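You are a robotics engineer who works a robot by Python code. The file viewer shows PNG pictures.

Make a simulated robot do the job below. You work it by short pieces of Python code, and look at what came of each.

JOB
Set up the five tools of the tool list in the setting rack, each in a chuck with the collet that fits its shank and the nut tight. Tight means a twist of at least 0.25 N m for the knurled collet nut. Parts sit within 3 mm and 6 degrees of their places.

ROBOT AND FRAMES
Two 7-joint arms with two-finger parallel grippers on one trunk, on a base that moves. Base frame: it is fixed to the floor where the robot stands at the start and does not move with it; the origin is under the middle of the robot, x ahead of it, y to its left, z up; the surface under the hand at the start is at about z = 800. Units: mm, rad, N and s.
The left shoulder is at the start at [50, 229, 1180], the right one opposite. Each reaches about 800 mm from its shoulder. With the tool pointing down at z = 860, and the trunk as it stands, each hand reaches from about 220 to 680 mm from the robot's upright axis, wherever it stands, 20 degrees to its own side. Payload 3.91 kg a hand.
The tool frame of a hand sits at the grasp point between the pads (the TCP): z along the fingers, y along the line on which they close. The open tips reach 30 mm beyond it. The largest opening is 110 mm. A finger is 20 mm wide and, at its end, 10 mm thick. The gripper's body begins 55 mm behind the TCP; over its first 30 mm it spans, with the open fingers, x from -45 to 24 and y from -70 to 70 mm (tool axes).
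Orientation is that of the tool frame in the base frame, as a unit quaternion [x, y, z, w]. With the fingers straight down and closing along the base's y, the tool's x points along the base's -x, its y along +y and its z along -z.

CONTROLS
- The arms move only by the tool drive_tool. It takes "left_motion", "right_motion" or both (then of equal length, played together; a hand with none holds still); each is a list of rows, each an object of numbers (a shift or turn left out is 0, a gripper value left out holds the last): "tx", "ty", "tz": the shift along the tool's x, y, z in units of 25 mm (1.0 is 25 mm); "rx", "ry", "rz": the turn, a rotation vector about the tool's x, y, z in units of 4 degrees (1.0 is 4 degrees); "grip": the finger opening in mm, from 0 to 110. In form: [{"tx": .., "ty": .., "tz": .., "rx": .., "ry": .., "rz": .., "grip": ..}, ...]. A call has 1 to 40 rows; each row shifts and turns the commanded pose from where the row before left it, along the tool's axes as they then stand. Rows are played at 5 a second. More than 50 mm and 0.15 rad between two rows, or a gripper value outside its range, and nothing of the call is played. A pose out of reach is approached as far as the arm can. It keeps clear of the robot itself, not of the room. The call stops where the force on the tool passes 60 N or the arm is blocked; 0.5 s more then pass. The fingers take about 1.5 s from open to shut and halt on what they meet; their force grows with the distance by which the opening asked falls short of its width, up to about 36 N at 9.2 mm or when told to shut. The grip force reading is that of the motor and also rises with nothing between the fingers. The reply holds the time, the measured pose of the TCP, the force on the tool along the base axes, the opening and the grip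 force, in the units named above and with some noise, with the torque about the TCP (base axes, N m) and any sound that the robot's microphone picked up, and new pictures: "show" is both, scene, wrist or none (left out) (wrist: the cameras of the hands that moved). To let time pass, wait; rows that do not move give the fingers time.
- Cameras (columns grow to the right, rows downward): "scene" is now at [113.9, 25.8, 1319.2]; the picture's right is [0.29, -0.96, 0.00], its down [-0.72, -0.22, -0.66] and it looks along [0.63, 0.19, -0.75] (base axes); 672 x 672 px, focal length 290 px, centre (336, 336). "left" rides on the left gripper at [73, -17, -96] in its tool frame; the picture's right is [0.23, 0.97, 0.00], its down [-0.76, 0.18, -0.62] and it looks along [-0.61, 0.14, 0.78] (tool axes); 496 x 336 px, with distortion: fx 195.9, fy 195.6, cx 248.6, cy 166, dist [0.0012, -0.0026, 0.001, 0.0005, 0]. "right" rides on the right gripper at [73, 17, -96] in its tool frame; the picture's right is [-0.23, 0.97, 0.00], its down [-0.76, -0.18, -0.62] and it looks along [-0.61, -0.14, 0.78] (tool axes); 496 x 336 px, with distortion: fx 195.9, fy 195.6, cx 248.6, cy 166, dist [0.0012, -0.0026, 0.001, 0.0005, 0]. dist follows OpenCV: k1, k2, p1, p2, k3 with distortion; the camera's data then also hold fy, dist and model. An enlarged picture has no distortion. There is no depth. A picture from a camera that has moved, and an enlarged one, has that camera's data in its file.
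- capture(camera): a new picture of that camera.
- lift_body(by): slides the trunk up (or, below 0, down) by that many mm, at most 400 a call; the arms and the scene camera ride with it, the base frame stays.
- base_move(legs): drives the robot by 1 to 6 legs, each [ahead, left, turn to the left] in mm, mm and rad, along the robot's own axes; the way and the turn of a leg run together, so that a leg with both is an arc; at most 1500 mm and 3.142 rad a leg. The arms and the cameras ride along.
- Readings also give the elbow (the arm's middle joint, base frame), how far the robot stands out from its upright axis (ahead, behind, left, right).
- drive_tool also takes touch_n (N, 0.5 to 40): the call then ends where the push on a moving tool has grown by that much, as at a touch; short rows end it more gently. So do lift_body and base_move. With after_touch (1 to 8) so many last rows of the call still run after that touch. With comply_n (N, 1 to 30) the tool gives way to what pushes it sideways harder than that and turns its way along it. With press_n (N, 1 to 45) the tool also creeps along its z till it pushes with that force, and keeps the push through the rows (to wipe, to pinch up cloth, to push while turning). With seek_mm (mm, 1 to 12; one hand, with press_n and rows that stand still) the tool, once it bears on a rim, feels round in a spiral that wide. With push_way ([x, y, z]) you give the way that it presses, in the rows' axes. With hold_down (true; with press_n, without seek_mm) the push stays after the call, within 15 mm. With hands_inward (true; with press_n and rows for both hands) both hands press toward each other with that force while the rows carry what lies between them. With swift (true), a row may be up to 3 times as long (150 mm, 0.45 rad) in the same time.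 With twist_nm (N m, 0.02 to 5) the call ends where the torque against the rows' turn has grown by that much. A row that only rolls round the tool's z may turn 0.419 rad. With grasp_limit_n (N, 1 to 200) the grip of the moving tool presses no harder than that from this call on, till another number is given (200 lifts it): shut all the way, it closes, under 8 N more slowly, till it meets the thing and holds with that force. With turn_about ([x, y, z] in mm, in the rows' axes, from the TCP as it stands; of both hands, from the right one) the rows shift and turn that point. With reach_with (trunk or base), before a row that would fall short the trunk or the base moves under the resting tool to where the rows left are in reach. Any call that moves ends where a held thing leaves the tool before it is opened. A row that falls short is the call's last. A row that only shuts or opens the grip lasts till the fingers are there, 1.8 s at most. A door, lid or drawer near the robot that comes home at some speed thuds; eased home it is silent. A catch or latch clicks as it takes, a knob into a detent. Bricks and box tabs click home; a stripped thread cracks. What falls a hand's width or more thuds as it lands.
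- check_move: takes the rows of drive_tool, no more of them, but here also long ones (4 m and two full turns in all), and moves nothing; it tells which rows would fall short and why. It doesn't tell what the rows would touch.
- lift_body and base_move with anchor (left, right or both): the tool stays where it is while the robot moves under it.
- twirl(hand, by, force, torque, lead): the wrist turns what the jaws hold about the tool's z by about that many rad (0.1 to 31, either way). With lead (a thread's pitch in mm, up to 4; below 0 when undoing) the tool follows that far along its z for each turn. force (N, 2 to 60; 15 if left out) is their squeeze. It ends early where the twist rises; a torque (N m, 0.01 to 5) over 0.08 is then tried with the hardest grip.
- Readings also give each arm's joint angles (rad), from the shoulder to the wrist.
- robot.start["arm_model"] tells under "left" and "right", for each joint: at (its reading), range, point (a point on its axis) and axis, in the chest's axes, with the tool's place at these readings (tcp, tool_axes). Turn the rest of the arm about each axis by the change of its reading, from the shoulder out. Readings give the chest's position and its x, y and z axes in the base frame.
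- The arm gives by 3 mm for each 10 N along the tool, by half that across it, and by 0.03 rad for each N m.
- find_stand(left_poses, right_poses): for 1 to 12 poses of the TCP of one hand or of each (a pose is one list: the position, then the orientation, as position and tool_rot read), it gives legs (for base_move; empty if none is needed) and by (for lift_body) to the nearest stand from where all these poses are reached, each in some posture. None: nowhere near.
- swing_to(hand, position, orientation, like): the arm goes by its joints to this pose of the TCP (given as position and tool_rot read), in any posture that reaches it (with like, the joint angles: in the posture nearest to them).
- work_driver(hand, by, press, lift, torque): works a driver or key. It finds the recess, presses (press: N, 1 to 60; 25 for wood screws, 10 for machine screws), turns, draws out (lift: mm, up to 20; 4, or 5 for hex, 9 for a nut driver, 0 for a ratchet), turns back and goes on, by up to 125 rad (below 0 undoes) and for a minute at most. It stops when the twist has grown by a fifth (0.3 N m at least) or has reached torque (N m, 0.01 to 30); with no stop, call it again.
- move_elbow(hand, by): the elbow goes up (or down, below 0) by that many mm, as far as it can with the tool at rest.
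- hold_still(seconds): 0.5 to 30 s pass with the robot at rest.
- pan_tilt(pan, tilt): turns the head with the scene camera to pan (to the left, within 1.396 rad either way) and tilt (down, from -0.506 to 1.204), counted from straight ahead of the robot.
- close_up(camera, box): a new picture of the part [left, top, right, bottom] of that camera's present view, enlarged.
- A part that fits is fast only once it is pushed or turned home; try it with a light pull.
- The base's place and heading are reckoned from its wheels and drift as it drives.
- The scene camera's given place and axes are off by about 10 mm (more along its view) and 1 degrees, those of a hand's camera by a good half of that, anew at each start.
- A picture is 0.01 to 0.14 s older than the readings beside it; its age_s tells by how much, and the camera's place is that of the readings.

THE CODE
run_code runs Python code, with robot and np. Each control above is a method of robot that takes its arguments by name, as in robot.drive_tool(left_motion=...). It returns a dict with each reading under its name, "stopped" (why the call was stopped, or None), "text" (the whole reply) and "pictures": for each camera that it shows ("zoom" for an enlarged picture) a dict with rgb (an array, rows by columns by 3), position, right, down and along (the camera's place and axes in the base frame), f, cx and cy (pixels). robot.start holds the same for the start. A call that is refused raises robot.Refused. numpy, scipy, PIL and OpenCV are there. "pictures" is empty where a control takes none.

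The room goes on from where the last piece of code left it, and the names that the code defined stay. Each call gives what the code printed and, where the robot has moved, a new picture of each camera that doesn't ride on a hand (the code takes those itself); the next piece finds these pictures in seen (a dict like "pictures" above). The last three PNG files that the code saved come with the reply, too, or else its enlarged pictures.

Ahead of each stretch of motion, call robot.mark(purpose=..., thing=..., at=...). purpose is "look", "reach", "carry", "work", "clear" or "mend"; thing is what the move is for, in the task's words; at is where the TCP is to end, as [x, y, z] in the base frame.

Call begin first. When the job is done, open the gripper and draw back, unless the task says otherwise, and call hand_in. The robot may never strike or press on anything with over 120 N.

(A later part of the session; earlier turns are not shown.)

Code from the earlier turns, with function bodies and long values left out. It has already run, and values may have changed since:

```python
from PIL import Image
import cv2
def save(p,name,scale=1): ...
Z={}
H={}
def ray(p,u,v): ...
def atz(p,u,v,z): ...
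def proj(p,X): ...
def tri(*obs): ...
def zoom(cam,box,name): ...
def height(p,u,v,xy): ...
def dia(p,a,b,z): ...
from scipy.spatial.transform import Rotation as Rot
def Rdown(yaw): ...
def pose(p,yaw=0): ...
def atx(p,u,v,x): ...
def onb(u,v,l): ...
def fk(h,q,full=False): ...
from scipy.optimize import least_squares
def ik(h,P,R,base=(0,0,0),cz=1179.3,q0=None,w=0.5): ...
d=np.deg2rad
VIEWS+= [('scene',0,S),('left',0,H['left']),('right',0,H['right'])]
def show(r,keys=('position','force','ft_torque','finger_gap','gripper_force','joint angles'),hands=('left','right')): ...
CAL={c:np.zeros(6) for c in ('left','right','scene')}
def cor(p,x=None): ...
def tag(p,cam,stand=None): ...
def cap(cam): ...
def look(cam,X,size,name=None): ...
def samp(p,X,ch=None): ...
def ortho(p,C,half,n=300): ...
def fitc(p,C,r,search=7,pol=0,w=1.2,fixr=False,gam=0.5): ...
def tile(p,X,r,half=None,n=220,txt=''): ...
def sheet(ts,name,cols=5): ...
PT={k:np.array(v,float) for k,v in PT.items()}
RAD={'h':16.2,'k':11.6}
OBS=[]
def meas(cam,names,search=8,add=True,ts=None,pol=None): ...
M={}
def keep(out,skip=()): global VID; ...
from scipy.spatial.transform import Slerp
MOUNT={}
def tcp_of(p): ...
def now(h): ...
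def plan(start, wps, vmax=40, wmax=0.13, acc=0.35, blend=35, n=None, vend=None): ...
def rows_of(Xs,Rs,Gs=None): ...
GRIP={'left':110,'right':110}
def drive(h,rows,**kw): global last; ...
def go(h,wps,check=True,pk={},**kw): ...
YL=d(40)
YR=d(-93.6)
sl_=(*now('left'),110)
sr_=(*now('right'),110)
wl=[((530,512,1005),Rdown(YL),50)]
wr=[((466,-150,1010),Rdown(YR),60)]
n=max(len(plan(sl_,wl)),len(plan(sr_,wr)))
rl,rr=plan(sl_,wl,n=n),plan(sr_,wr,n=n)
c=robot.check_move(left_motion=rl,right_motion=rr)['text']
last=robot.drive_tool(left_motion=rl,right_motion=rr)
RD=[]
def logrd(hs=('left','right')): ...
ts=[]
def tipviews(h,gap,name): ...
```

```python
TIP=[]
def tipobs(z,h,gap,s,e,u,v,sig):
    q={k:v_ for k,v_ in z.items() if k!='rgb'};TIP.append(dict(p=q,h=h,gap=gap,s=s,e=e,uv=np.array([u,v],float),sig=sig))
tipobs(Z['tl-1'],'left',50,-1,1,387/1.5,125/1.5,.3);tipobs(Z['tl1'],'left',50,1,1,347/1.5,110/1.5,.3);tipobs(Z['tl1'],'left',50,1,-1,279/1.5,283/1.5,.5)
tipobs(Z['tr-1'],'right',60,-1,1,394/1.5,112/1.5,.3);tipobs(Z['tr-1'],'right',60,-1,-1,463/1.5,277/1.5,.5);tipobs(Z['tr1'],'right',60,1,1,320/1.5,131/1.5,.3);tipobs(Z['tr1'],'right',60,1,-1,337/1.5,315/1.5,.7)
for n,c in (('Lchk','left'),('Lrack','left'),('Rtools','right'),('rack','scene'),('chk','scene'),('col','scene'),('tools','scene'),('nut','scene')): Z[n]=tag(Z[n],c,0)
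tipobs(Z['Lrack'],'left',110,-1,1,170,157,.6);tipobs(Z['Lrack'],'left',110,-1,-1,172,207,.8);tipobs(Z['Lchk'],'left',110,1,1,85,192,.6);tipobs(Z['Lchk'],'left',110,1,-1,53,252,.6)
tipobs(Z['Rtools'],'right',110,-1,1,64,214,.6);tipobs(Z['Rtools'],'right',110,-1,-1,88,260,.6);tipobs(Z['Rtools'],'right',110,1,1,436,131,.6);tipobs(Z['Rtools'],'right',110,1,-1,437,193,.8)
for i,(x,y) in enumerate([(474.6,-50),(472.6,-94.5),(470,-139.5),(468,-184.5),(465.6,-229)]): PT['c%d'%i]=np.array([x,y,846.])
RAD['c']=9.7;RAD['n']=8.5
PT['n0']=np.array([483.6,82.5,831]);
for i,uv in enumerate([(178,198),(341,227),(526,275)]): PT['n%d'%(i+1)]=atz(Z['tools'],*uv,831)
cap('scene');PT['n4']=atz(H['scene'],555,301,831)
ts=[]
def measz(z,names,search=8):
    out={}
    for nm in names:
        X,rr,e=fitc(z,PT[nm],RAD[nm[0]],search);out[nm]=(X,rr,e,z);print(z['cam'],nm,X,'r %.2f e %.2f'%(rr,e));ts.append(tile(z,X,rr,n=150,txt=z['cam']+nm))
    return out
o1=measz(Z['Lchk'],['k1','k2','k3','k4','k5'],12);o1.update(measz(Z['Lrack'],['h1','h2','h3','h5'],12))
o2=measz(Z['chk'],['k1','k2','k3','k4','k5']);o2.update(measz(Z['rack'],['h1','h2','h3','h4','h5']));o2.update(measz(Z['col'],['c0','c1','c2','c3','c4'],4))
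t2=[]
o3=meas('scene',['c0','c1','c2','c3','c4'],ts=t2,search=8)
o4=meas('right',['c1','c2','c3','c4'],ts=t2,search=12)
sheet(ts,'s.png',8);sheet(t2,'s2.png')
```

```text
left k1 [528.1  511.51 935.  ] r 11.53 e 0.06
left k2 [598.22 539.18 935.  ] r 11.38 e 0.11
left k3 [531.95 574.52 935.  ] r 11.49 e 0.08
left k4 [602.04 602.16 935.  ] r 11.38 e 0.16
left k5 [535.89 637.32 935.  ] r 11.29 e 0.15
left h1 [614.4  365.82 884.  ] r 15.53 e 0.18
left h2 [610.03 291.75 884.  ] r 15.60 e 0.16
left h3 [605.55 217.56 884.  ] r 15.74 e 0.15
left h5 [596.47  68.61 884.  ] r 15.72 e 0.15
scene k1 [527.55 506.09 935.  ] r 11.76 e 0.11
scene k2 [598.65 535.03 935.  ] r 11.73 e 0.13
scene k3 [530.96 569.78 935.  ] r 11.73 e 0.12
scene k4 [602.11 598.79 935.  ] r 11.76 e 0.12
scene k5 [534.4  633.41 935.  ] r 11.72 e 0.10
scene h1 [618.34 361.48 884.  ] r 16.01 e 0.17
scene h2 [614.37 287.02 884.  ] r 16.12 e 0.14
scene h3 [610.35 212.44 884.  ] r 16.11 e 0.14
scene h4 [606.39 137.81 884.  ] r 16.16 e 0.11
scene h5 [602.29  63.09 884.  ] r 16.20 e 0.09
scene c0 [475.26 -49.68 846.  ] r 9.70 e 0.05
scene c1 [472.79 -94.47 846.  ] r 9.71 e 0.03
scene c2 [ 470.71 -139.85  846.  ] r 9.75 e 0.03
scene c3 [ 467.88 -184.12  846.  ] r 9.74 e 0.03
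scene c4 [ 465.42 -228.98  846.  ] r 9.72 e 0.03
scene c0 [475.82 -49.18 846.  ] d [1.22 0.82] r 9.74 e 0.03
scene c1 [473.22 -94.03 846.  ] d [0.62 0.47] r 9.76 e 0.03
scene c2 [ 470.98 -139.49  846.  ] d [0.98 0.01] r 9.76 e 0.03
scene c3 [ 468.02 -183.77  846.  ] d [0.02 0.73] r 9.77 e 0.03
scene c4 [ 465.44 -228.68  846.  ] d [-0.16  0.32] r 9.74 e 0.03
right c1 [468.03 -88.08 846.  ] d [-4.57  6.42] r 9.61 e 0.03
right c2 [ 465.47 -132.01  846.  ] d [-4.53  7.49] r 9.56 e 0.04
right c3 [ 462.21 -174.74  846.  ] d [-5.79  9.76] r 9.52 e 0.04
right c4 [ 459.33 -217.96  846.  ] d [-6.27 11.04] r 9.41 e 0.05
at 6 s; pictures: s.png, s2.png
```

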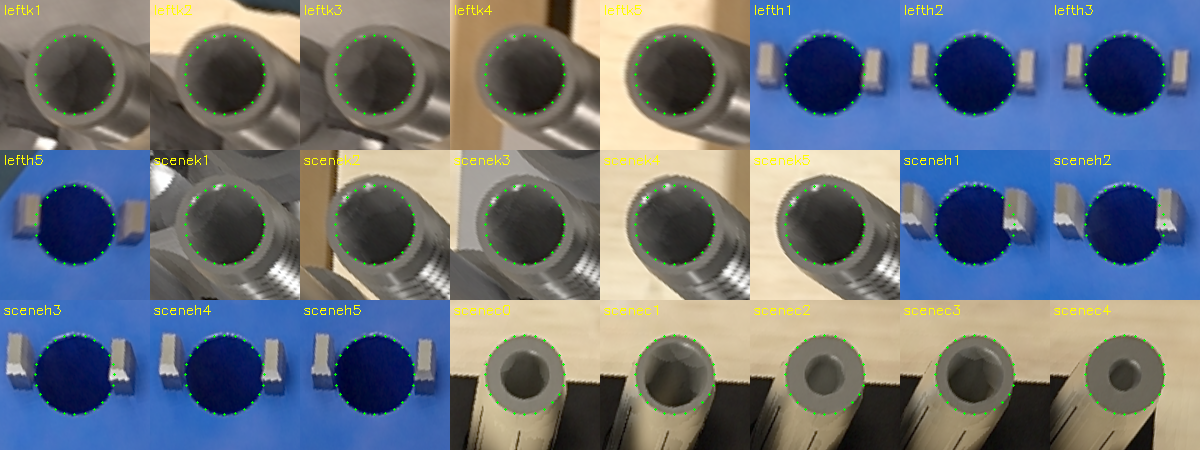

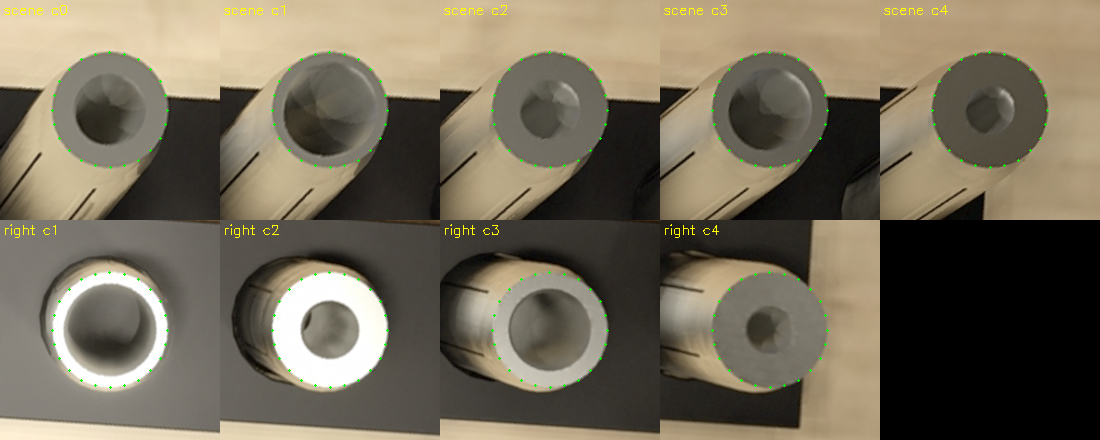

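```python
for o in (o1,o2,o3,o4): keep(o)
REF=1; STO={}   # stand offsets: true(ref frame) = Rz*(given-c)+c+t
def ba(verbose=True):
    names=sorted({o['n'] for o in OBS});views=sorted({o['view'] for o in OBS});stands=sorted({o['p']['stand'] for o in OBS}-{REF})
    cams=['left','right','scene'];idx={};x0=[];
    def add(k,v): idx[k]=slice(len(x0),len(x0)+len(v));x0.extend(v)
    for c in cams: add(c,CAL[c]*[1,1,1,100,100,100])
    for n in names: add(('P',n),PT[n])
    for v in views: add(('V',v),np.zeros(6))
    for s in stands: add(('S',s),STO.get(s,np.zeros(3)))
    add('tip',[9.3,0.5,29.7]);x0=np.array(x0,float)
    Mo=np.array([np.stack([o['p']['right0'],o['p']['down0'],o['p']['along0']],1) for o in OBS]);Po=np.array([o['p']['pos0'] for o in OBS])
    nv=np.array([[(o['uv'][0]-o['p']['cx'])/o['p']['f'],(o['uv'][1]-o['p']['cy'])/o['p'].get('fy',o['p']['f']),1] for o in OBS]);nv/=np.linalg.norm(nv,axis=1)[:,None]
    ar=lambda s:np.arange(s.start,s.stop)
    ic=np.array([ar(idx[o['p']['cam']]) for o in OBS]);ip=np.array([ar(idx[('P',o['n'])]) for o in OBS]);iv=np.array([ar(idx[('V',o['view'])]) for o in OBS])
    st=np.array([o['p']['stand'] for o in OBS]);c0=np.array([600,150,0.])
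    tn=np.array([[(o['uv'][0]-o['p']['cx'])/o['p']['f'],(o['uv'][1]-o['p']['cy'])/o['p']['f'],1] for o in TIP]);tn/=np.linalg.norm(tn,axis=1)[:,None]
    def res(x,parts=False):
        cc=x[ic];vv=x[iv]
        dd=np.einsum('nij,nj->ni',Mo,Rot.from_rotvec(cc[:,3:]/100).apply(nv));dd=Rot.from_rotvec(vv[:,3:]/100).apply(dd)
        oo=Po+np.einsum('nij,nj->ni',Mo,cc[:,:3])+vv[:,:3]
        for s in stands:
            m=st==s;t=x[idx[('S',s)]];Rz=Rot.from_euler('z',t[2]/100);dd[m]=Rz.apply(dd[m]);oo[m]=Rz.apply(oo[m]-c0)+c0+[t[0],t[1],0]
        w=x[ip]-oo;e=w-dd*(w*dd).sum(1)[:,None]
        R_=[(e/0.15).ravel()];te=[]
        tp=x[idx['tip']]
        for o,n_ in zip(TIP,tn):
            t,Rm=MOUNT[o['h']];c=x[idx[o['h']]];oo=t+Rm.apply(c[:3]);dd=(Rm*Rot.from_rotvec(c[3:]/100)).apply(n_)
            w=np.array([o['e']*tp[0],o['s']*(o['gap']/2+tp[1]),tp[2]])-oo;te.append(w-dd*(w@dd));R_.append(te[-1]/o['sig'])
        R_.append((tp-[9.3,.4,29.7])/[.7,.5,.5])
        for c in cams: R_.append(x[idx[c]]/(np.array([8,8,12,1.5,1.5,1.5]) if c=='scene' else np.array([4,4,6,.9,.9,.9])))
        for v in views: R_.append(x[idx[('V',v)]]/[.4,.4,.4,.08,.08,.08])
        for s in stands: R_.append(x[idx[('S',s)]]/[6,6,1])
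        for g in {n[0] for n in names}:
            A=np.array([x[idx[('P',n)]] for n in names if n[0]==g]);R_.append((A[:,2]-A[:,2].mean())/(.1 if g in 'hkcnK' else 100))
            if g in 'hK' and len(A)==5: R_.append((np.diff(A[:,:2],2,axis=0)/(.1 if g=='h' else .4)).ravel())
        for n in names: R_.append((x[idx[('P',n)]]-PT[n])/60)
        return (e,te) if parts else np.concatenate(R_)
    so=least_squares(res,x0,loss='soft_l1',f_scale=2,max_nfev=25);x=so.x
    sd=np.sqrt(np.diag(np.linalg.inv(so.jac.T@so.jac)))
    e,te=res(x,True)
    for c in cams: CAL[c]=x[idx[c]]/[1,1,1,100,100,100]
    for n in names: PT[n]=x[idx[('P',n)]].copy()
    for s in stands: STO[s]=x[idx[('S',s)]].copy()
    if verbose:
        for c in cams: print(c,x[idx[c]],'+-',sd[idx[c]])
        for n in names: print(n,PT[n],'+-',sd[idx[('P',n)]])
        print('stands',STO,'tip',x[idx['tip']])
        print('rms',np.sqrt((e**2).sum(1).mean()),'worst',[(OBS[i]['n'],OBS[i]['view'],round(float(np.linalg.norm(e[i])),2)) for i in np.argsort(-np.linalg.norm(e,axis=1))[:4]],'tip res',np.linalg.norm(te,axis=1))
        print('views',np.array([x[idx[('V',v)]] for v in views[-6:]]))
ba()
print(np.linalg.norm(PT['h1']-PT['h5'])/4)
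```

```text
left [ 1.47 -0.89 -1.53 -0.62  0.7  -0.53] +- [0.38 0.5  1.39 0.22 0.19 0.19]
right [-3.05 -0.92 -7.26 -1.25  1.58 -0.05] +- [0.45 0.73 1.39 0.4  0.27 0.18]
scene [-4.12 -2.28 -0.25 -0.57 -0.27  0.16] +- [2.1  1.5  1.55 0.22 0.23 0.18]
c0 [473.68 -44.45 844.68] +- [1.43 1.71 2.09]
c1 [471.04 -89.34 844.69] +- [1.47 1.78 2.09]
c2 [ 468.8  -134.73  844.7 ] +- [1.52 1.88 2.09]
c3 [ 465.83 -179.03  844.69] +- [1.57 2.   2.1 ]
c4 [ 463.26 -223.97  844.69] +- [1.63 2.14 2.1 ]
h1 [615.22 365.2  885.02] +- [0.99 1.74 1.94]
h2 [611.   290.95 885.03] +- [1.04 1.62 1.94]
h3 [606.77 216.66 885.04] +- [1.11 1.54 1.94]
h4 [602.53 142.31 885.06] +- [1.19 1.52 1.94]
h5 [598.28  67.94 885.06] +- [1.3  1.56 1.94]
k1 [528.95 513.3  933.42] +- [0.73 2.09 1.83]
k2 [599.78 541.81 933.43] +- [0.92 2.21 1.83]
k3 [532.51 577.22 933.44] +- [0.78 2.3  1.83]
k4 [603.31 605.62 933.49] +- [0.97 2.44 1.84]
k5 [536.19 641.05 933.45] +- [0.84 2.54 1.84]
stands {0: array([ 0.81, -2.19, -0.35])} tip [ 9.59  1.19 29.45]
rms 0.10094715874340981 worst [('k5', 6, 0.21), ('h1', 1, 0.19), ('k1', 5, 0.17), ('k1', 4, 0.17)] tip res [1.03 0.36 0.38 0.25 0.35 0.41 1.16 1.44 1.92 0.39 0.38 0.95 0.27 1.1
 0.74]
views [[-0.42 -4.43  0.01 -0.09  0.05  0.02]
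 [ 0.2  -5.07  0.61 -0.02 -0.04 -0.13]
 [-0.14 -2.36 -0.01 -0.05  0.08 -0.  ]
 [ 0.14  1.38  0.07  0.04 -0.03  0.08]
 [ 0.02 -0.09 -0.11  0.01  0.01 -0.  ]
 [ 2.46 -2.38  0.38 -0.1  -0.08  0.02]]
74.43667455455257
at 6 s; pictures: none, as the robot has not moved
```

```python
_ls=least_squares
def least_squares(f,x0,**kw):
    if kw.get('max_nfev')==25: kw=dict(max_nfev=60,x_scale='jac',diff_step=None,method='lm')
    return _ls(f,x0,**kw)
ba()
print(np.linalg.norm(PT['h1']-PT['h5'])/4)
```

```text
left [ 1.91 -0.83  2.31 -0.22  0.69 -0.02] +- [0.27 0.46 1.07 0.2  0.16 0.15]
right [-2.15  0.71 -5.21  0.1   0.97  0.03] +- [0.34 0.58 1.03 0.32 0.17 0.15]
scene [-9.59  1.16  1.23 -0.49 -0.09  0.43] +- [1.28 1.32 0.82 0.21 0.19 0.14]
c0 [470.8  -40.67 840.12] +- [0.52 0.48 1.56]
c1 [468.03 -85.61 840.13] +- [0.49 0.49 1.56]
c2 [ 465.64 -131.21  840.13] +- [0.49 0.54 1.56]
c3 [ 462.52 -175.63  840.13] +- [0.51 0.62 1.57]
c4 [ 459.77 -220.6   840.13] +- [0.53 0.72 1.57]
h1 [616.34 371.24 878.7 ] +- [0.71 0.39 1.44]
h2 [611.78 296.44 878.71] +- [0.72 0.32 1.44]
h3 [607.23 221.61 878.73] +- [0.75 0.29 1.44]
h4 [602.68 146.74 878.75] +- [0.8  0.32 1.44]
h5 [598.11  71.85 878.72] +- [0.87 0.39 1.45]
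k1 [530.56 521.72 926.51] +- [0.6 0.6 1.4]
k2 [602.38 550.34 926.49] +- [0.73 0.69 1.4 ]
k3 [534.5  586.57 926.49] +- [0.66 0.75 1.4 ]
k4 [606.26 615.07 926.52] +- [0.79 0.85 1.4 ]
k5 [538.5  651.34 926.48] +- [0.73 0.91 1.4 ]
stands {0: array([-0.34, -0.22, -0.23])} tip [ 9.42  0.75 29.71]
rms 0.051402673531595965 worst [('k4', 4, 0.14), ('h2', 1, 0.1), ('k1', 2, 0.09), ('k4', 5, 0.09)] tip res [0.27 0.1  0.33 0.15 0.13 0.3  1.15 0.09 1.55 0.14 0.34 0.74 0.18 0.94
 0.45]
views [[ 0.03 -0.12  0.12 -0.   -0.01  0.02]
 [ 0.31  0.12  0.14  0.05 -0.01 -0.08]
 [-0.26 -0.17 -0.03 -0.05  0.06  0.  ]
 [ 0.26  0.17  0.   -0.01 -0.04 -0.  ]
 [-0.03  0.02 -0.06  0.01  0.01  0.01]
 [-0.04  0.09 -0.13  0.02  0.   -0.  ]]
74.98643692566307
at 6 s; pictures: none, as the robot has not moved
```

```python
k=PT['k1'];ZG=k[2]+6
robot.mark(purpose='reach',thing='chuck',at=[k[0],k[1],ZG])
go('left',[((k[0],k[1],975),Rdown(YL),None),((k[0],k[1],ZG),None,None)],pk=dict(vmax=25,blend=15))
logrd(['left'])
ts=[];o=meas('left',['k1','k2','k4'],ts=ts,search=4);sheet(ts,'s.png');save(H['left'],'left.png',2)
P,R=tcp_of(H['left']);print('in tool',R.inv().apply(o['k1'][0]-P))
```

```text
stopped: None clock 7.4 chest [77.7, 145.8, 1181.7]
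  left position=[530.9, 523.2, 932.4] force=[0.6, 0.1, -0.3] ft_torque=[0.01, -0.02, -0.02] finger_gap=50.0 gripper_force=0.0 joint angles=[1.5, 1.18, -1.67, 1.69, -1.62, 1.41, -1.92]
   ["left joints allow a turn about the tool's z of: [1.047, -4.887]"]
   now [531.11 522.9  932.34] yaw/tilt [ 0.06 -0.09 40.27] 6 rows
left [531.11 522.9  932.34] [ 0.06 -0.09 40.27] reading-cam [-0.03  0.36 -0.06] [ 0.07 -0.01  0.03]
left k1 [530.88 522.31 926.51] d [0.32 0.59] r 12.00 e 0.07
left k2 [600.93 547.45 926.49] d [-1.45 -2.89] r 11.64 e 0.46
left k4 [610.6  616.93 926.52] d [4.34 1.86] r 12.31 e 0.28
in tool [ 0.57 -0.31  5.82]
at 7 s; pictures: scene, s.png, left.png
```

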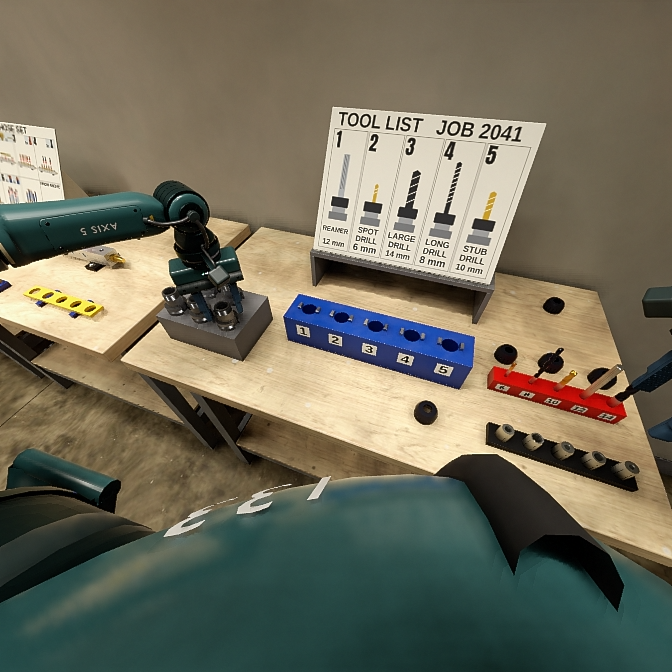

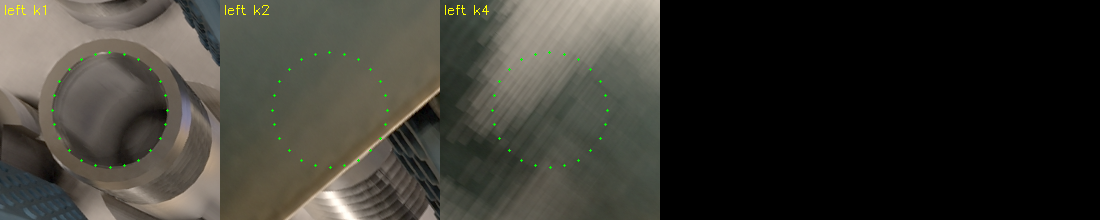

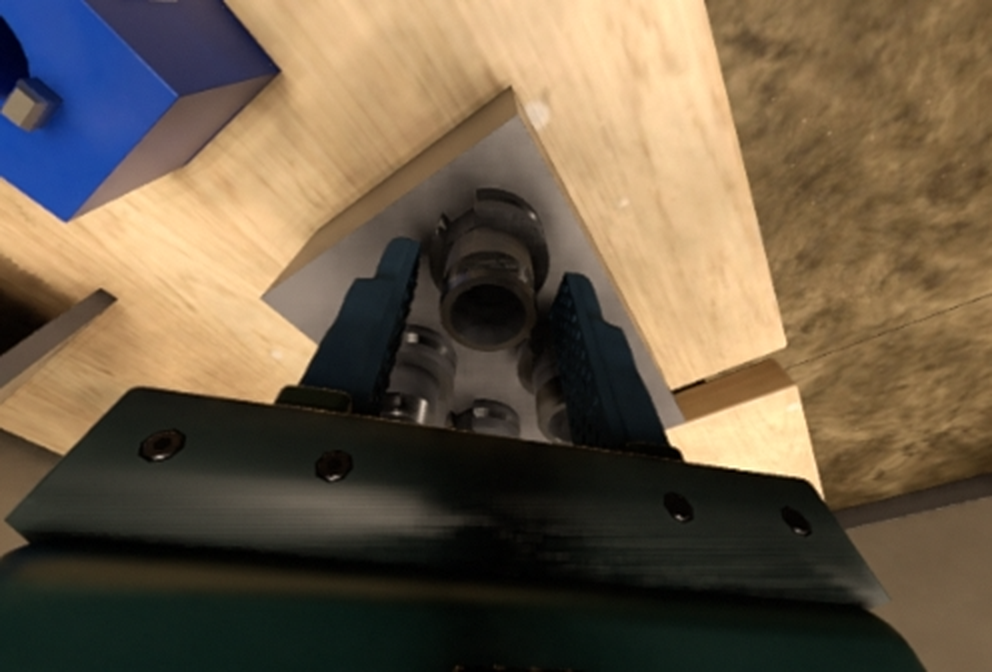

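```python
keep(o,skip=('k2','k4'))
robot.mark(purpose='reach',thing='chuck',at=[k[0],k[1],ZG])
drive('left',[dict(grip=0)])
P,R=now('left');o=meas('left',['k1'],search=3);off=P-o['k1'][0];print('offset',off)
hh=PT['h5'];tgt=np.array([hh[0]+off[0],hh[1]+off[1],ZG+100])
robot.mark(purpose='carry',thing='chuck',at=[tgt[0],tgt[1],ZG+4])
go('left',[((P[0],P[1],ZG+115),Rdown(YL),None),(tgt+[0,40,10],None,None),(tgt,None,None)],pk=dict(blend=[30,30]))
logrd(['left']);save(H['left'],'left.png',2)
cap('scene');save(look('scene',tgt-[0,0,80],190,'sv'),'sv.png')
```

```text
stopped: None clock 8.2 chest [77.7, 145.8, 1181.7]
  left position=[531.0, 523.0, 932.5] force=[1.3, 0.2, 0.1] ft_torque=[0.02, 0.02, -0.01] finger_gap=30.9 gripper_force=35.7 joint angles=[1.5, 1.18, -1.67, 1.69, -1.62, 1.41, -1.92]
   ["left joints allow a turn about the tool's z of: [1.047, -4.887]"]
left k1 [531.24 522.77 926.51] d [0.68 1.05] r 12.03 e 0.09
offset [-0.02  0.01  5.98]
stopped: None clock 12.1 chest [77.5, 144.9, 1185.5]
  left position=[596.7, 73.5, 1034.2] force=[-0.6, -0.9, -4.5] ft_torque=[0.04, 0.0, -0.04] finger_gap=30.9 gripper_force=36.2 joint angles=[1.66, -0.09, -1.58, 0.97, -1.49, 1.61, -1.38]
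   ["left joints allow a turn about the tool's z of: [1.571, -4.363]"]
   now [ 596.8    71.9  1033.94] yaw/tilt [ 0.02  0.06 39.7 ] 17 rows
left [ 596.8    71.9  1033.94] [ 0.02  0.06 39.7 ] reading-cam [-0.94  1.3  -0.26] [ 0.04 -0.05 -0.07]
at 12 s; pictures: scene, left.png, sv.png
```

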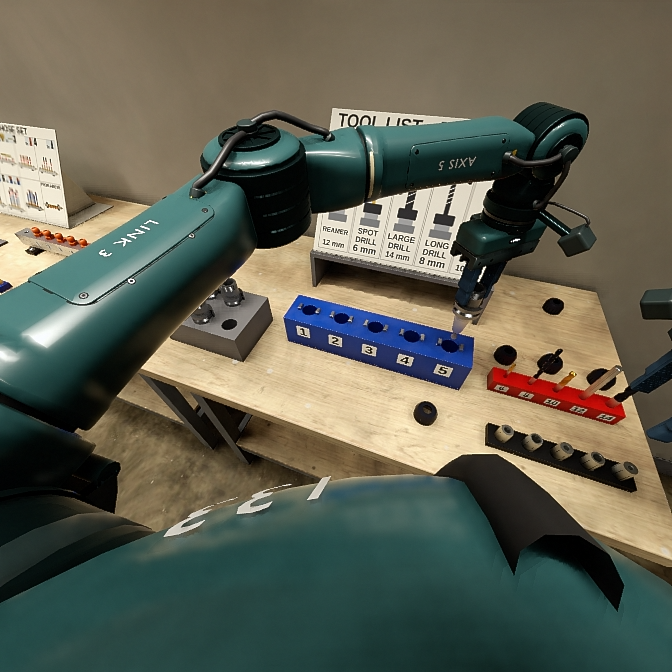

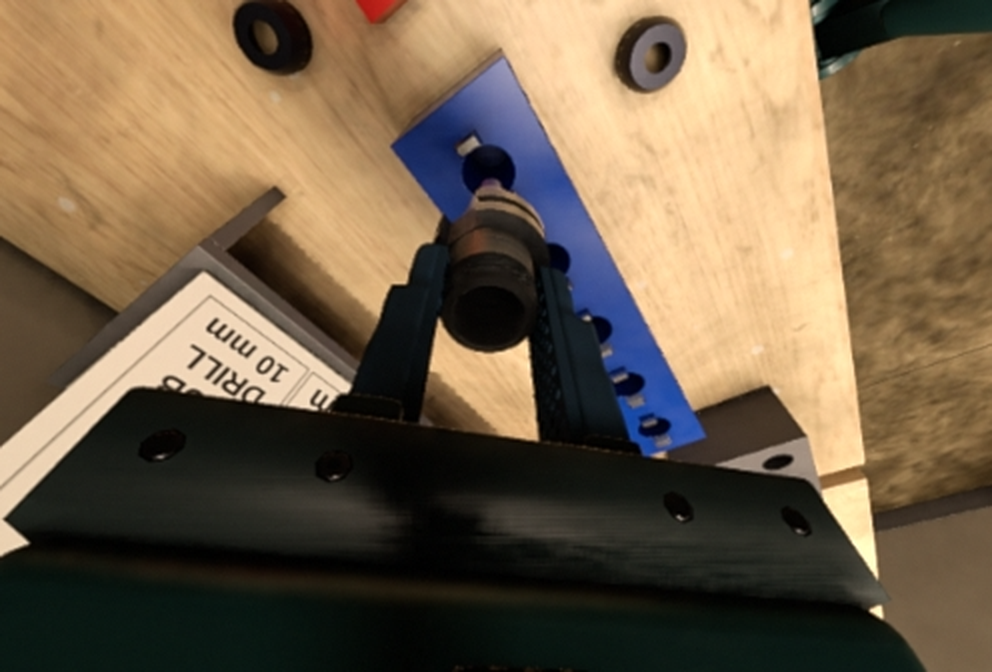

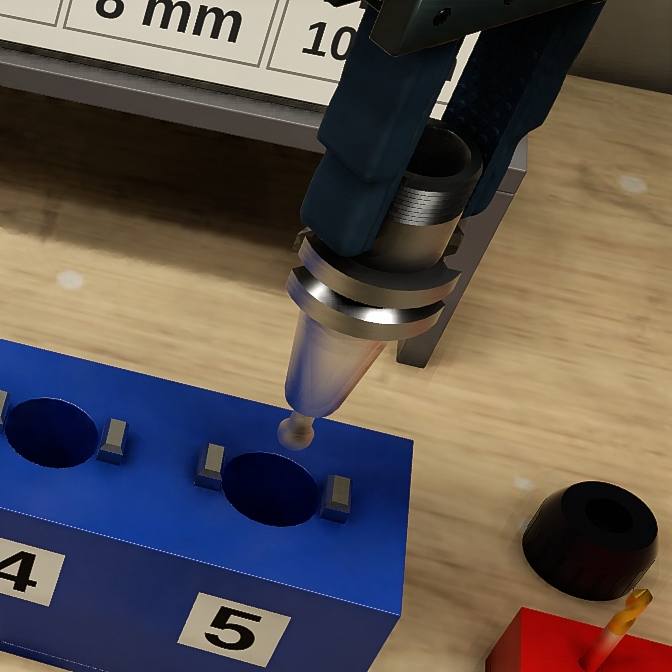

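```python
ts=[];RAD['n']=8.5
PT['n0']=np.array([480,90,826.]);PT['n1']=np.array([678,-66,826.])
o=meas('left',['h5','h1','n0','n1'],ts=ts,search=8);o2=meas('scene',['h5','h4','h3','n0'],ts=ts,search=8);sheet(ts,'s.png',4)
print(height(Z['sv'],295,432,np.array([597,72]))[0])
```

```text
left h5 [598.03  70.72 878.72] d [-0.08 -1.13] r 16.49 e 0.11
left h1 [616.9  369.46 878.7 ] d [ 0.56 -1.78] r 16.21 e 0.12
left n0 [479.1  91.2 826. ] d [-0.9  1.2] r 8.41 e 0.03
left n1 [669.4  -65.25 826.  ] d [-8.6   0.75] r 8.52 e 0.04
scene h5 [598.46  71.8  878.72] d [ 0.35 -0.05] r 16.30 e 0.07
scene h4 [602.97 146.7  878.75] d [ 0.29 -0.04] r 16.27 e 0.06
scene h3 [607.54 221.6  878.73] d [ 0.31 -0.01] r 16.25 e 0.07
scene n0 [479.16  92.21 826.  ] d [-0.84  2.21] r 8.47 e 0.04
[597.14  72.54 909.51]
at 12 s; pictures: s.png
```

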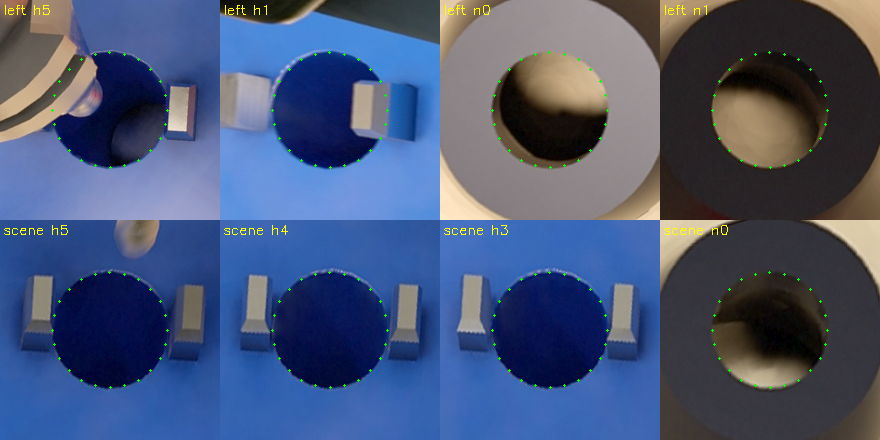

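```python
keep(o);keep(o2);X=o['h5'][0]
go('left',[((X[0],X[1],1000),Rdown(YL),None),((X[0],X[1],954),None,None)],pk=dict(vmax=25,blend=15))
P,R=now('left')
go('left',[((P[0],P[1],930),None,None)],pk=dict(vmax=4,acc=1),touch_n=8)
cap('scene');save(look('scene',[598,72,900],130,'sv'),'sv.png');save(look('left',[598,72,890],90,'lv'),'lv.png',2)
```

```text
stopped: None clock 13.7 chest [77.5, 144.8, 1185.5]
  left position=[598.3, 72.7, 954.2] force=[0.1, -0.3, -4.9] ft_torque=[-0.01, 0.03, -0.02] finger_gap=30.9 gripper_force=36.5 joint angles=[1.53, -0.1, -1.65, 0.95, -1.56, 1.48, -1.39]
   ["left joints allow a turn about the tool's z of: [1.571, -4.363]"]
   now [598.28  71.87 953.86] yaw/tilt [-0.26  0.06 40.06] 6 rows
stopped: stopped in row 6 (left hand): the force on the tool changed by as much as was asked; the commanded pose now lies on the row's line, as far along as the tool got clock 15.3 chest [77.3, 145.1, 1185.4]
  left position=[598.9, 71.9, 941.6] force=[-1.7, 1.7, -5.5] ft_torque=[0.13, 0.1, 0.01] finger_gap=30.9 gripper_force=35.7 joint angles=[1.51, -0.12, -1.67, 0.92, -1.57, 1.47, -1.4]
   ["left joints allow a turn about the tool's z of: [1.571, -4.363]", "stopped in row 6 (left hand): the force on the tool changed by as much as was asked; the commanded pose now lies on the row's line, as far along as the tool got"]
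   now [599.52  71.26 940.86] yaw/tilt [ 0.45  0.06 40.32] 7 rows
at 15 s; pictures: scene, sv.png, lv.png
```

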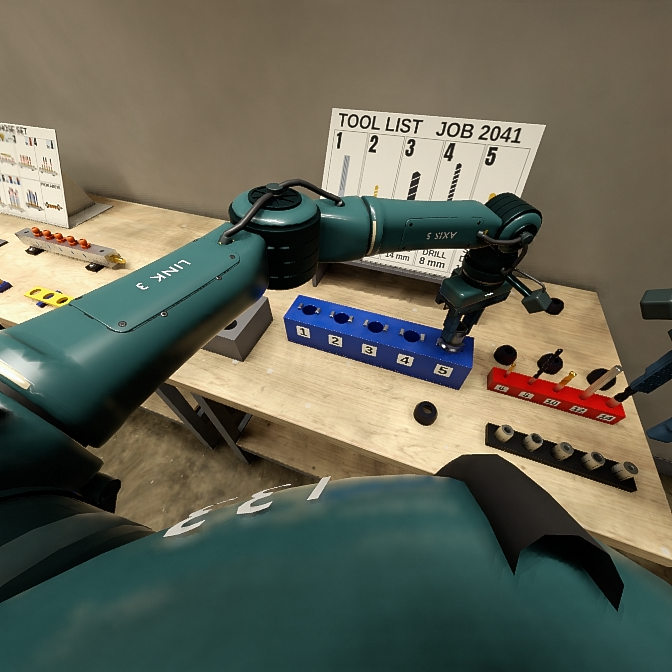

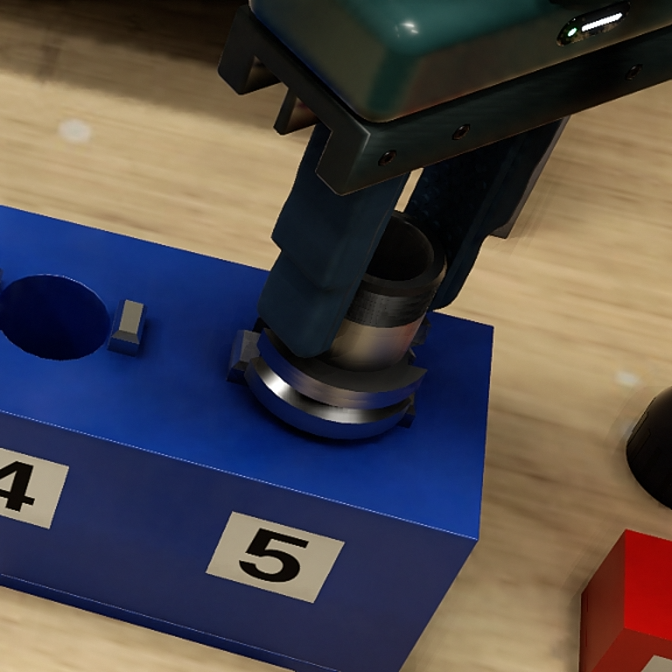

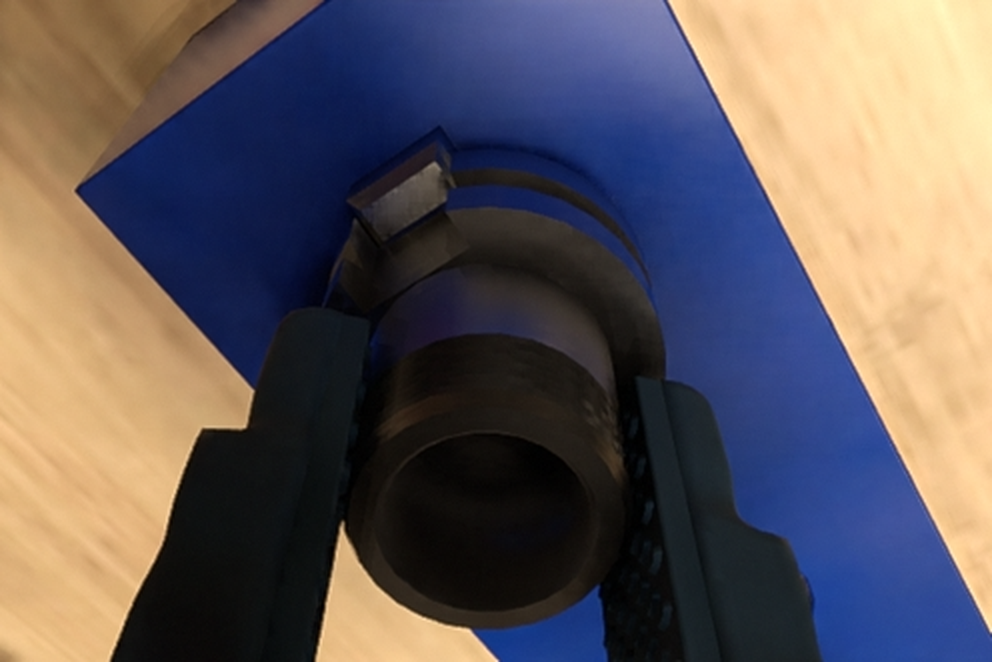

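```python
P,R=now('left')
t=R.inv().apply([-0.6,0.6,0])/25
drive('left',[dict(tx=float(t[0]),ty=float(t[1])),{'tz':0},{'tz':0},{'tz':0}],press_n=8)
print(now('left')[0])
cap('scene');save(look('scene',[598,72,890],100,'sv'),'sv.png');save(look('left',[598,72,890],90,'lv'),'lv.png',2)
```

```text
stopped: None clock 16.3 chest [75.7, 146.2, 1184.2]
  left position=[598.3, 72.5, 937.3] force=[-3.2, 3.7, 6.2] ft_torque=[0.13, -0.02, 0.0] finger_gap=30.9 gripper_force=35.8 joint angles=[1.5, -0.11, -1.67, 0.92, -1.57, 1.46, -1.4]
   ["left joints allow a turn about the tool's z of: [1.571, -4.363]"]
[598.14  71.79 937.13]
at 16 s; pictures: scene, sv.png, lv.png
```

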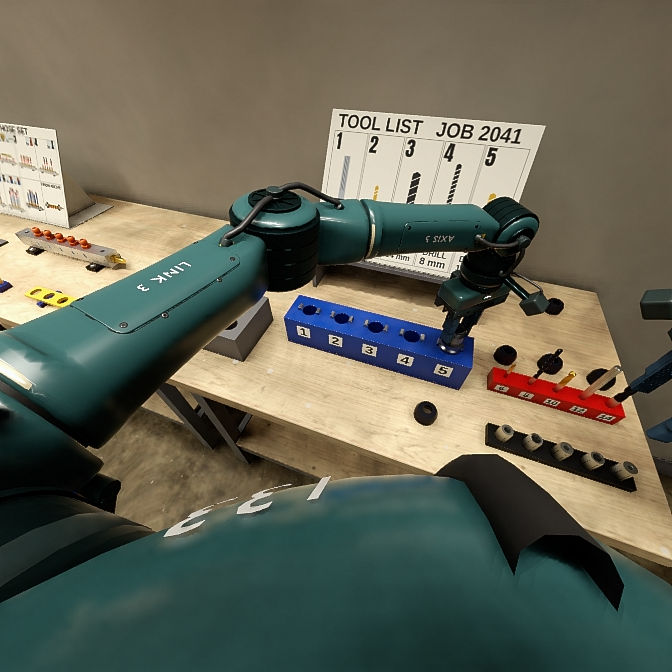

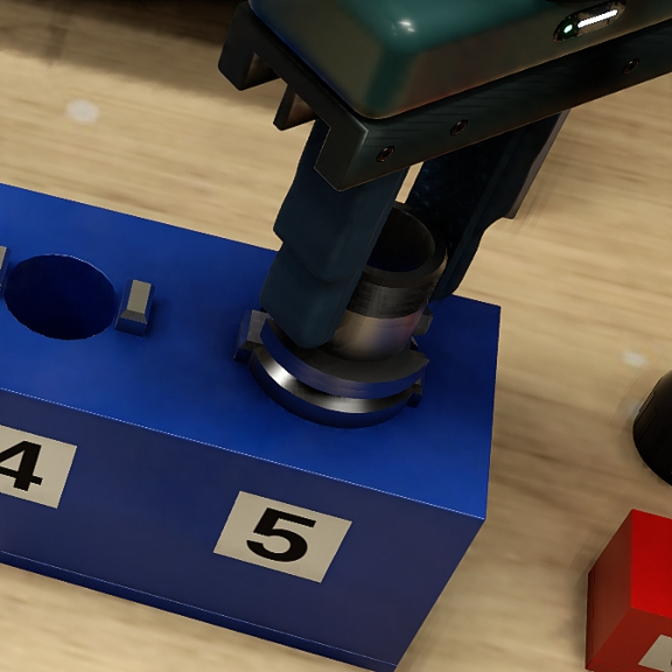

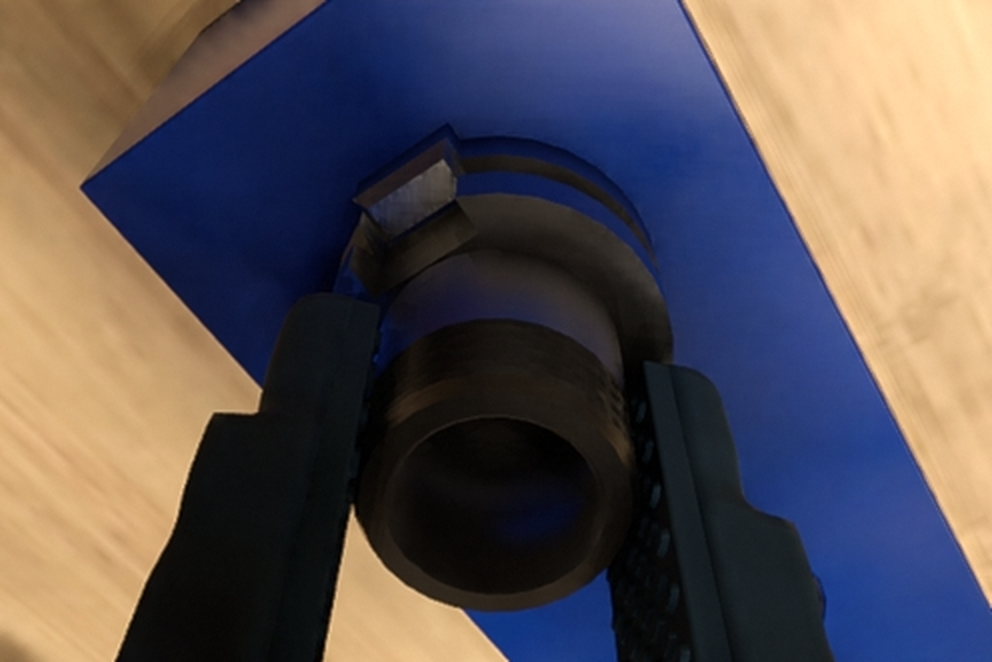

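```python
def chuck(kn,hn,first_at=None):
    k=PT[kn];hh=PT[hn]
    P,R=now('left')
    robot.mark(purpose='clear',thing='chuck',at=[P[0],P[1],985])
    drive('left',[dict(grip=48)])
    robot.mark(purpose='reach',thing='chuck',at=[k[0],k[1],ZG])
    go('left',[((P[0],P[1],1000),Rdown(YL),None),((k[0],k[1],1000),None,None),((k[0],k[1],ZG),None,None)],pk=dict(blend=[28,28]))
    P,R=now('left');o=meas('left',[kn],search=4);e=R.inv().apply(o[kn][0]-P);print('in tool',e)
    assert np.abs(e[:2]).max()<3 and o[kn][2]<.2
    drive('left',[dict(grip=0)])
    assert 29<last['left_finger_gap']<33
    P,R=now('left');o=meas('left',[kn],search=3);off=P-o[kn][0];print('offset',off)
    t=np.array([hh[0]+off[0],hh[1]+off[1],ZG])
    robot.mark(purpose='carry',thing='chuck',at=[t[0],t[1],ZG+4])
    go('left',[((P[0],P[1],ZG+115),Rdown(YL),None),(t+[0,0,115],None,None),(t+[0,0,16],None,None)],pk=dict(blend=[30,22]))
    assert last['stopped'] is None
    drive('left',[{'tz':0}]*5,press_n=6)
    print('seat',now('left')[0])
    cap('scene');save(look('scene',hh+[0,0,15],130,'sv'),'sv.png');save(look('left',hh+[0,0,12],90,'lv'),'lv.png',1.5)
chuck('k2','h4')
```

```text
stopped: None clock 17.7 chest [76.5, 146.0, 1185.1]
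  left position=[598.6, 72.4, 937.8] force=[-0.2, -0.1, -0.9] ft_torque=[0.01, -0.02, 0.0] finger_gap=47.8 gripper_force=0.1 joint angles=[1.5, -0.11, -1.67, 0.93, -1.57, 1.46, -1.39]
   ["left joints allow a turn about the tool's z of: [1.571, -4.363]"]
stopped: None clock 21.8 chest [76.4, 146.0, 1184.7]
  left position=[604.2, 549.5, 928.0] force=[-0.4, -0.2, -0.3] ft_torque=[0.01, -0.02, 0.0] finger_gap=47.8 gripper_force=0.1 joint angles=[1.48, 0.99, -1.64, 1.29, -1.57, 1.41, -2.14]
   ["left joints allow a turn about the tool's z of: [0.873, -5.061]"]
   now [602.5  549.9  926.68] yaw/tilt [-0.4  -0.05 39.8 ] 18 rows
left k2 [603.17 551.35 926.49] d [0.79 1.02] r 12.08 e 0.08
in tool [-1.45  0.68  0.18]
stopped: None clock 22.5 chest [76.4, 146.0, 1184.7]
  left position=[603.9, 549.7, 927.9] force=[0.3, 0.4, 0.5] ft_torque=[0.05, 0.05, 0.03] finger_gap=31.1 gripper_force=36.1 joint angles=[1.48, 0.99, -1.64, 1.29, -1.58, 1.41, -2.14]
   ["left joints allow a turn about the tool's z of: [0.873, -5.061]"]
left k2 [603.07 551.63 926.49] d [0.69 1.29] r 11.98 e 0.08
offset [-0.8  -0.55 -0.59]
stopped: None clock 26.5 chest [76.9, 146.6, 1180.8]
  left position=[604.5, 143.7, 950.0] force=[0.3, 0.4, -4.5] ft_torque=[0.05, -0.06, 0.0] finger_gap=30.8 gripper_force=35.8 joint angles=[1.55, 0.13, -1.67, 1.17, -1.55, 1.46, -1.39]
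   ["left joints allow a turn about the tool's z of: [1.571, -4.363]"]
   now [604.03 142.75 948.85] yaw/tilt [-0.26  0.06 40.3 ] 18 rows
stopped: None clock 27.8 chest [76.6, 146.9, 1180.8]
  left position=[603.9, 145.3, 939.1] force=[-1.9, 2.4, -3.1] ft_torque=[0.12, 0.14, -0.02] finger_gap=30.8 gripper_force=36.3 joint angles=[1.53, 0.12, -1.68, 1.16, -1.56, 1.45, -1.4]
   ["left joints allow a turn about the tool's z of: [1.571, -4.363]"]
seat [602.56 144.37 937.91]
at 28 s; pictures: scene, sv.png, lv.png
```

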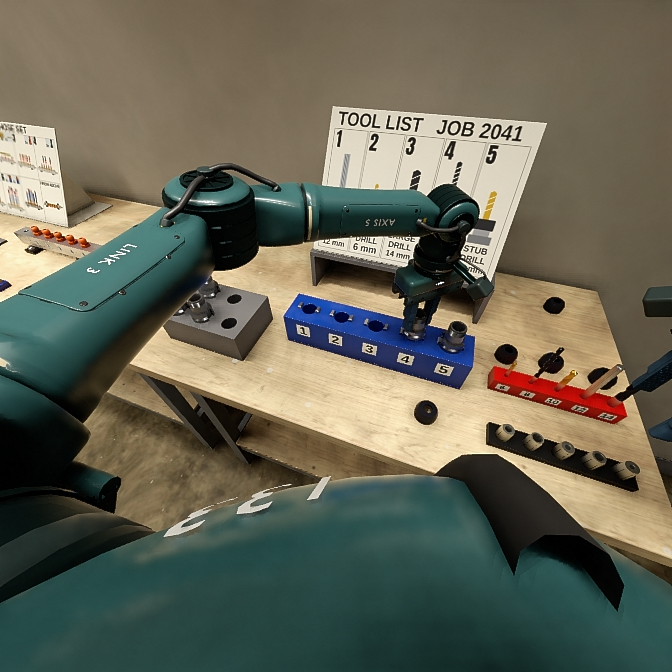

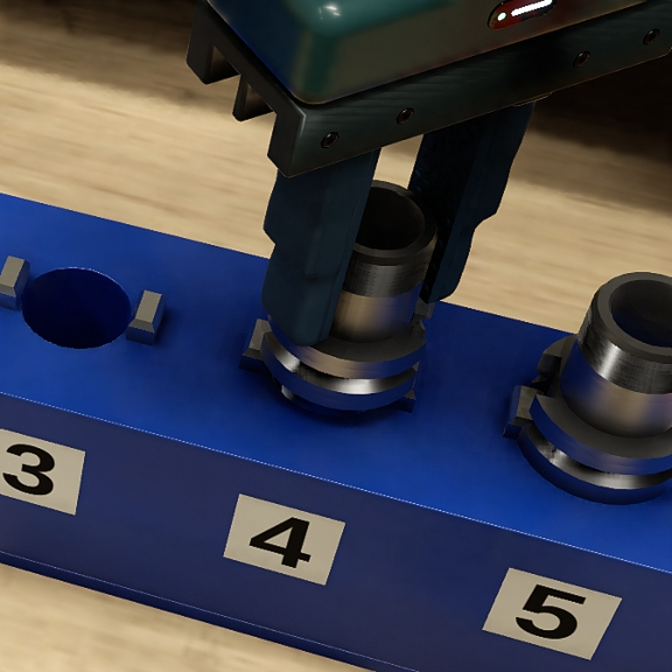

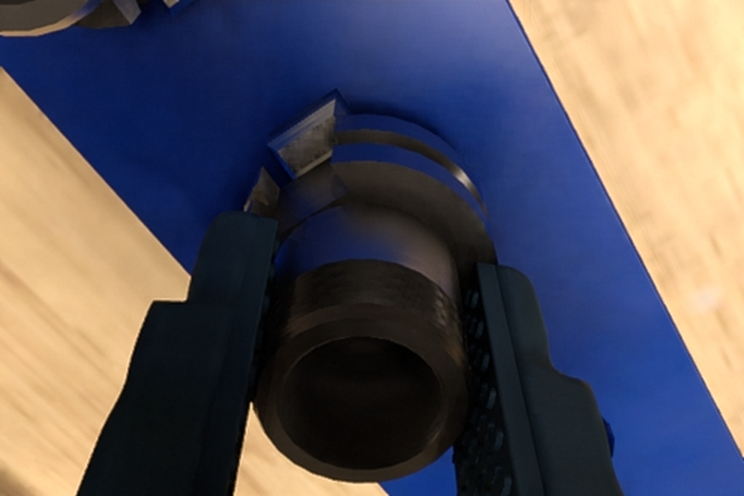

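```python
KF={}
def skew(v): return np.array([[0,-v[2],v[1]],[v[2],0,-v[0]],[-v[1],v[0],0]])
def measured(h):
    P,R=now(h);P2=np.array(last[h+'_position']);R2=Rot.from_quat(last[h+'_tool_rot'])
    return (P+P2)/2,Rot.concatenate([R,R2]).mean()
def kinit(h,sp=1.2,sr=.005):
    P,R=measured(h);KF[h]=[P,R,np.diag([sp**2]*3+[sr**2]*3)]
def kupd(h):
    P,R,C=KF[h];Pm,Rm=measured(h);F=np.array(last[h+'_force']);Tq=np.array(last[h+'_ft_torque'])
    sp=0.9+0.15*np.abs(F[:2]).max();sr=.004+.03*np.abs(Tq).max()
    N=np.diag([sp**2,sp**2,(sp+.3*abs(F[2]))**2]+[sr**2]*3)
    y=np.r_[Pm-P,(Rm*R.inv()).as_rotvec()];K=C@np.linalg.inv(C+N);dx=K@y
    KF[h]=[P+dx[:3],Rot.from_rotvec(dx[3:])*R,(np.eye(6)-K)@C]
    print('   meas',Pm,'miss',y[:3],np.rad2deg(y[3:]))
def kprop(h,rows,about=None):
    P,R,C=KF[h];P0=P.copy();a=np.zeros(3) if about is None else np.array(about,float)
    for r in rows:
        Q=P+R.apply(a+25*np.array([r.get(k,0) for k in('tx','ty','tz')]));R=R*Rot.from_rotvec(np.deg2rad(4*np.array([r.get(k,0) for k in('rx','ry','rz')],float)));P=Q-R.apply(a)
    A=np.eye(6);A[:3,3:]=-skew(P-P0)
    q=0.02+0.002*np.linalg.norm(P-P0)
    KF[h]=[P,R,A@C@A.T+np.diag([q**2]*3+[1e-8]*3)]
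_drive=drive
def drive(h,rows,**kw):
    _drive(h,rows,**kw);P0=KF[h][0].copy();R0=KF[h][1];kprop(h,rows,kw.get('turn_about'))
    C=KF[h][2]
    if kw.get('press_n'):
        z=KF[h][1].apply(kw.get('push_way',[0,0,1]));C[:3,:3]+=900*np.outer(z,z)
    if last['stopped']:
        v=np.r_[KF[h][0]-P0,(KF[h][1]*R0.inv()).as_rotvec()];C+=np.outer(v,v)*4+np.diag([.1]*3+[1e-6]*3)
    if kw.get('comply_n') or kw.get('seek_mm'): C+=np.diag([16]*3+[1e-4 if kw.get('comply_n') else 0]*3)
    if any(abs(r.get(k,0))>0 for r in rows for k in('tx','ty','tz','rx','ry','rz')) or kw.get('press_n'): kupd(h)
    return last
def go(h,wps,check=True,pk={},**kw):
    rows=plan((KF[h][0],KF[h][1],GRIP[h]),wps,**pk)
    if check:
        c=robot.check_move(**{h+'_motion':rows})['text']
        if 'every row is in reach' not in c: print(c);raise RuntimeError('reach')
    return drive(h,rows,**kw)
kinit('left');kinit('right')
drive('left',[{'tz':0}]*6,press_n=8)
cap('scene');save(look('scene',PT['h4']+[0,-30,15],130,'sv'),'sv.png')
```

```text
stopped: None clock 29.1 chest [75.4, 145.6, 1181.6]
  left position=[603.6, 145.3, 937.9] force=[-3.9, 5.0, 2.4] ft_torque=[0.17, 0.17, 0.01] finger_gap=30.8 gripper_force=36.1 joint angles=[1.52, 0.12, -1.68, 1.16, -1.56, 1.45, -1.4]
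   ["left joints allow a turn about the tool's z of: [1.571, -4.363]"]
   meas [603.1  145.04 937.48] miss [-0.13  0.2  -1.03] [ 0.12 -0.06  0.03]
at 29 s; pictures: scene, sv.png
```

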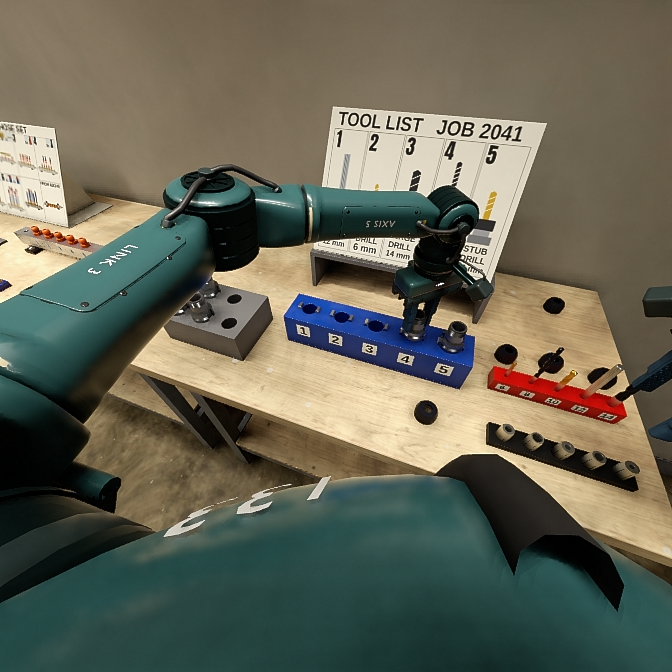

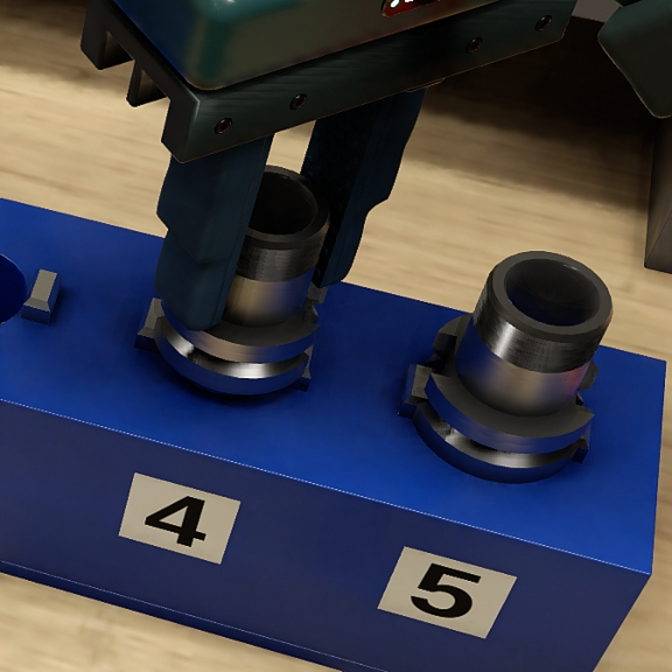

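```python
t=KF['left'][1].inv().apply([-1.4,1.8,0])/25
drive('left',[dict(tx=float(t[0]),ty=float(t[1]))]+[{'tz':0}]*5,press_n=8)
cap('scene');save(look('scene',PT['h4']+[0,-30,15],130,'sv'),'sv.png')
```

```text
stopped: None clock 30.6 chest [75.9, 145.3, 1181.5]
  left position=[602.2, 147.2, 933.0] force=[-1.6, 1.5, -3.4] ft_torque=[0.11, 0.06, 0.01] finger_gap=30.8 gripper_force=36.0 joint angles=[1.52, 0.13, -1.69, 1.17, -1.57, 1.44, -1.39]
   ["left joints allow a turn about the tool's z of: [1.571, -4.363]"]
   meas [602.28 146.68 932.27] miss [ 0.5  -0.03 -5.22] [-0.08 -0.18  0.06]
at 31 s; pictures: scene, sv.png
```

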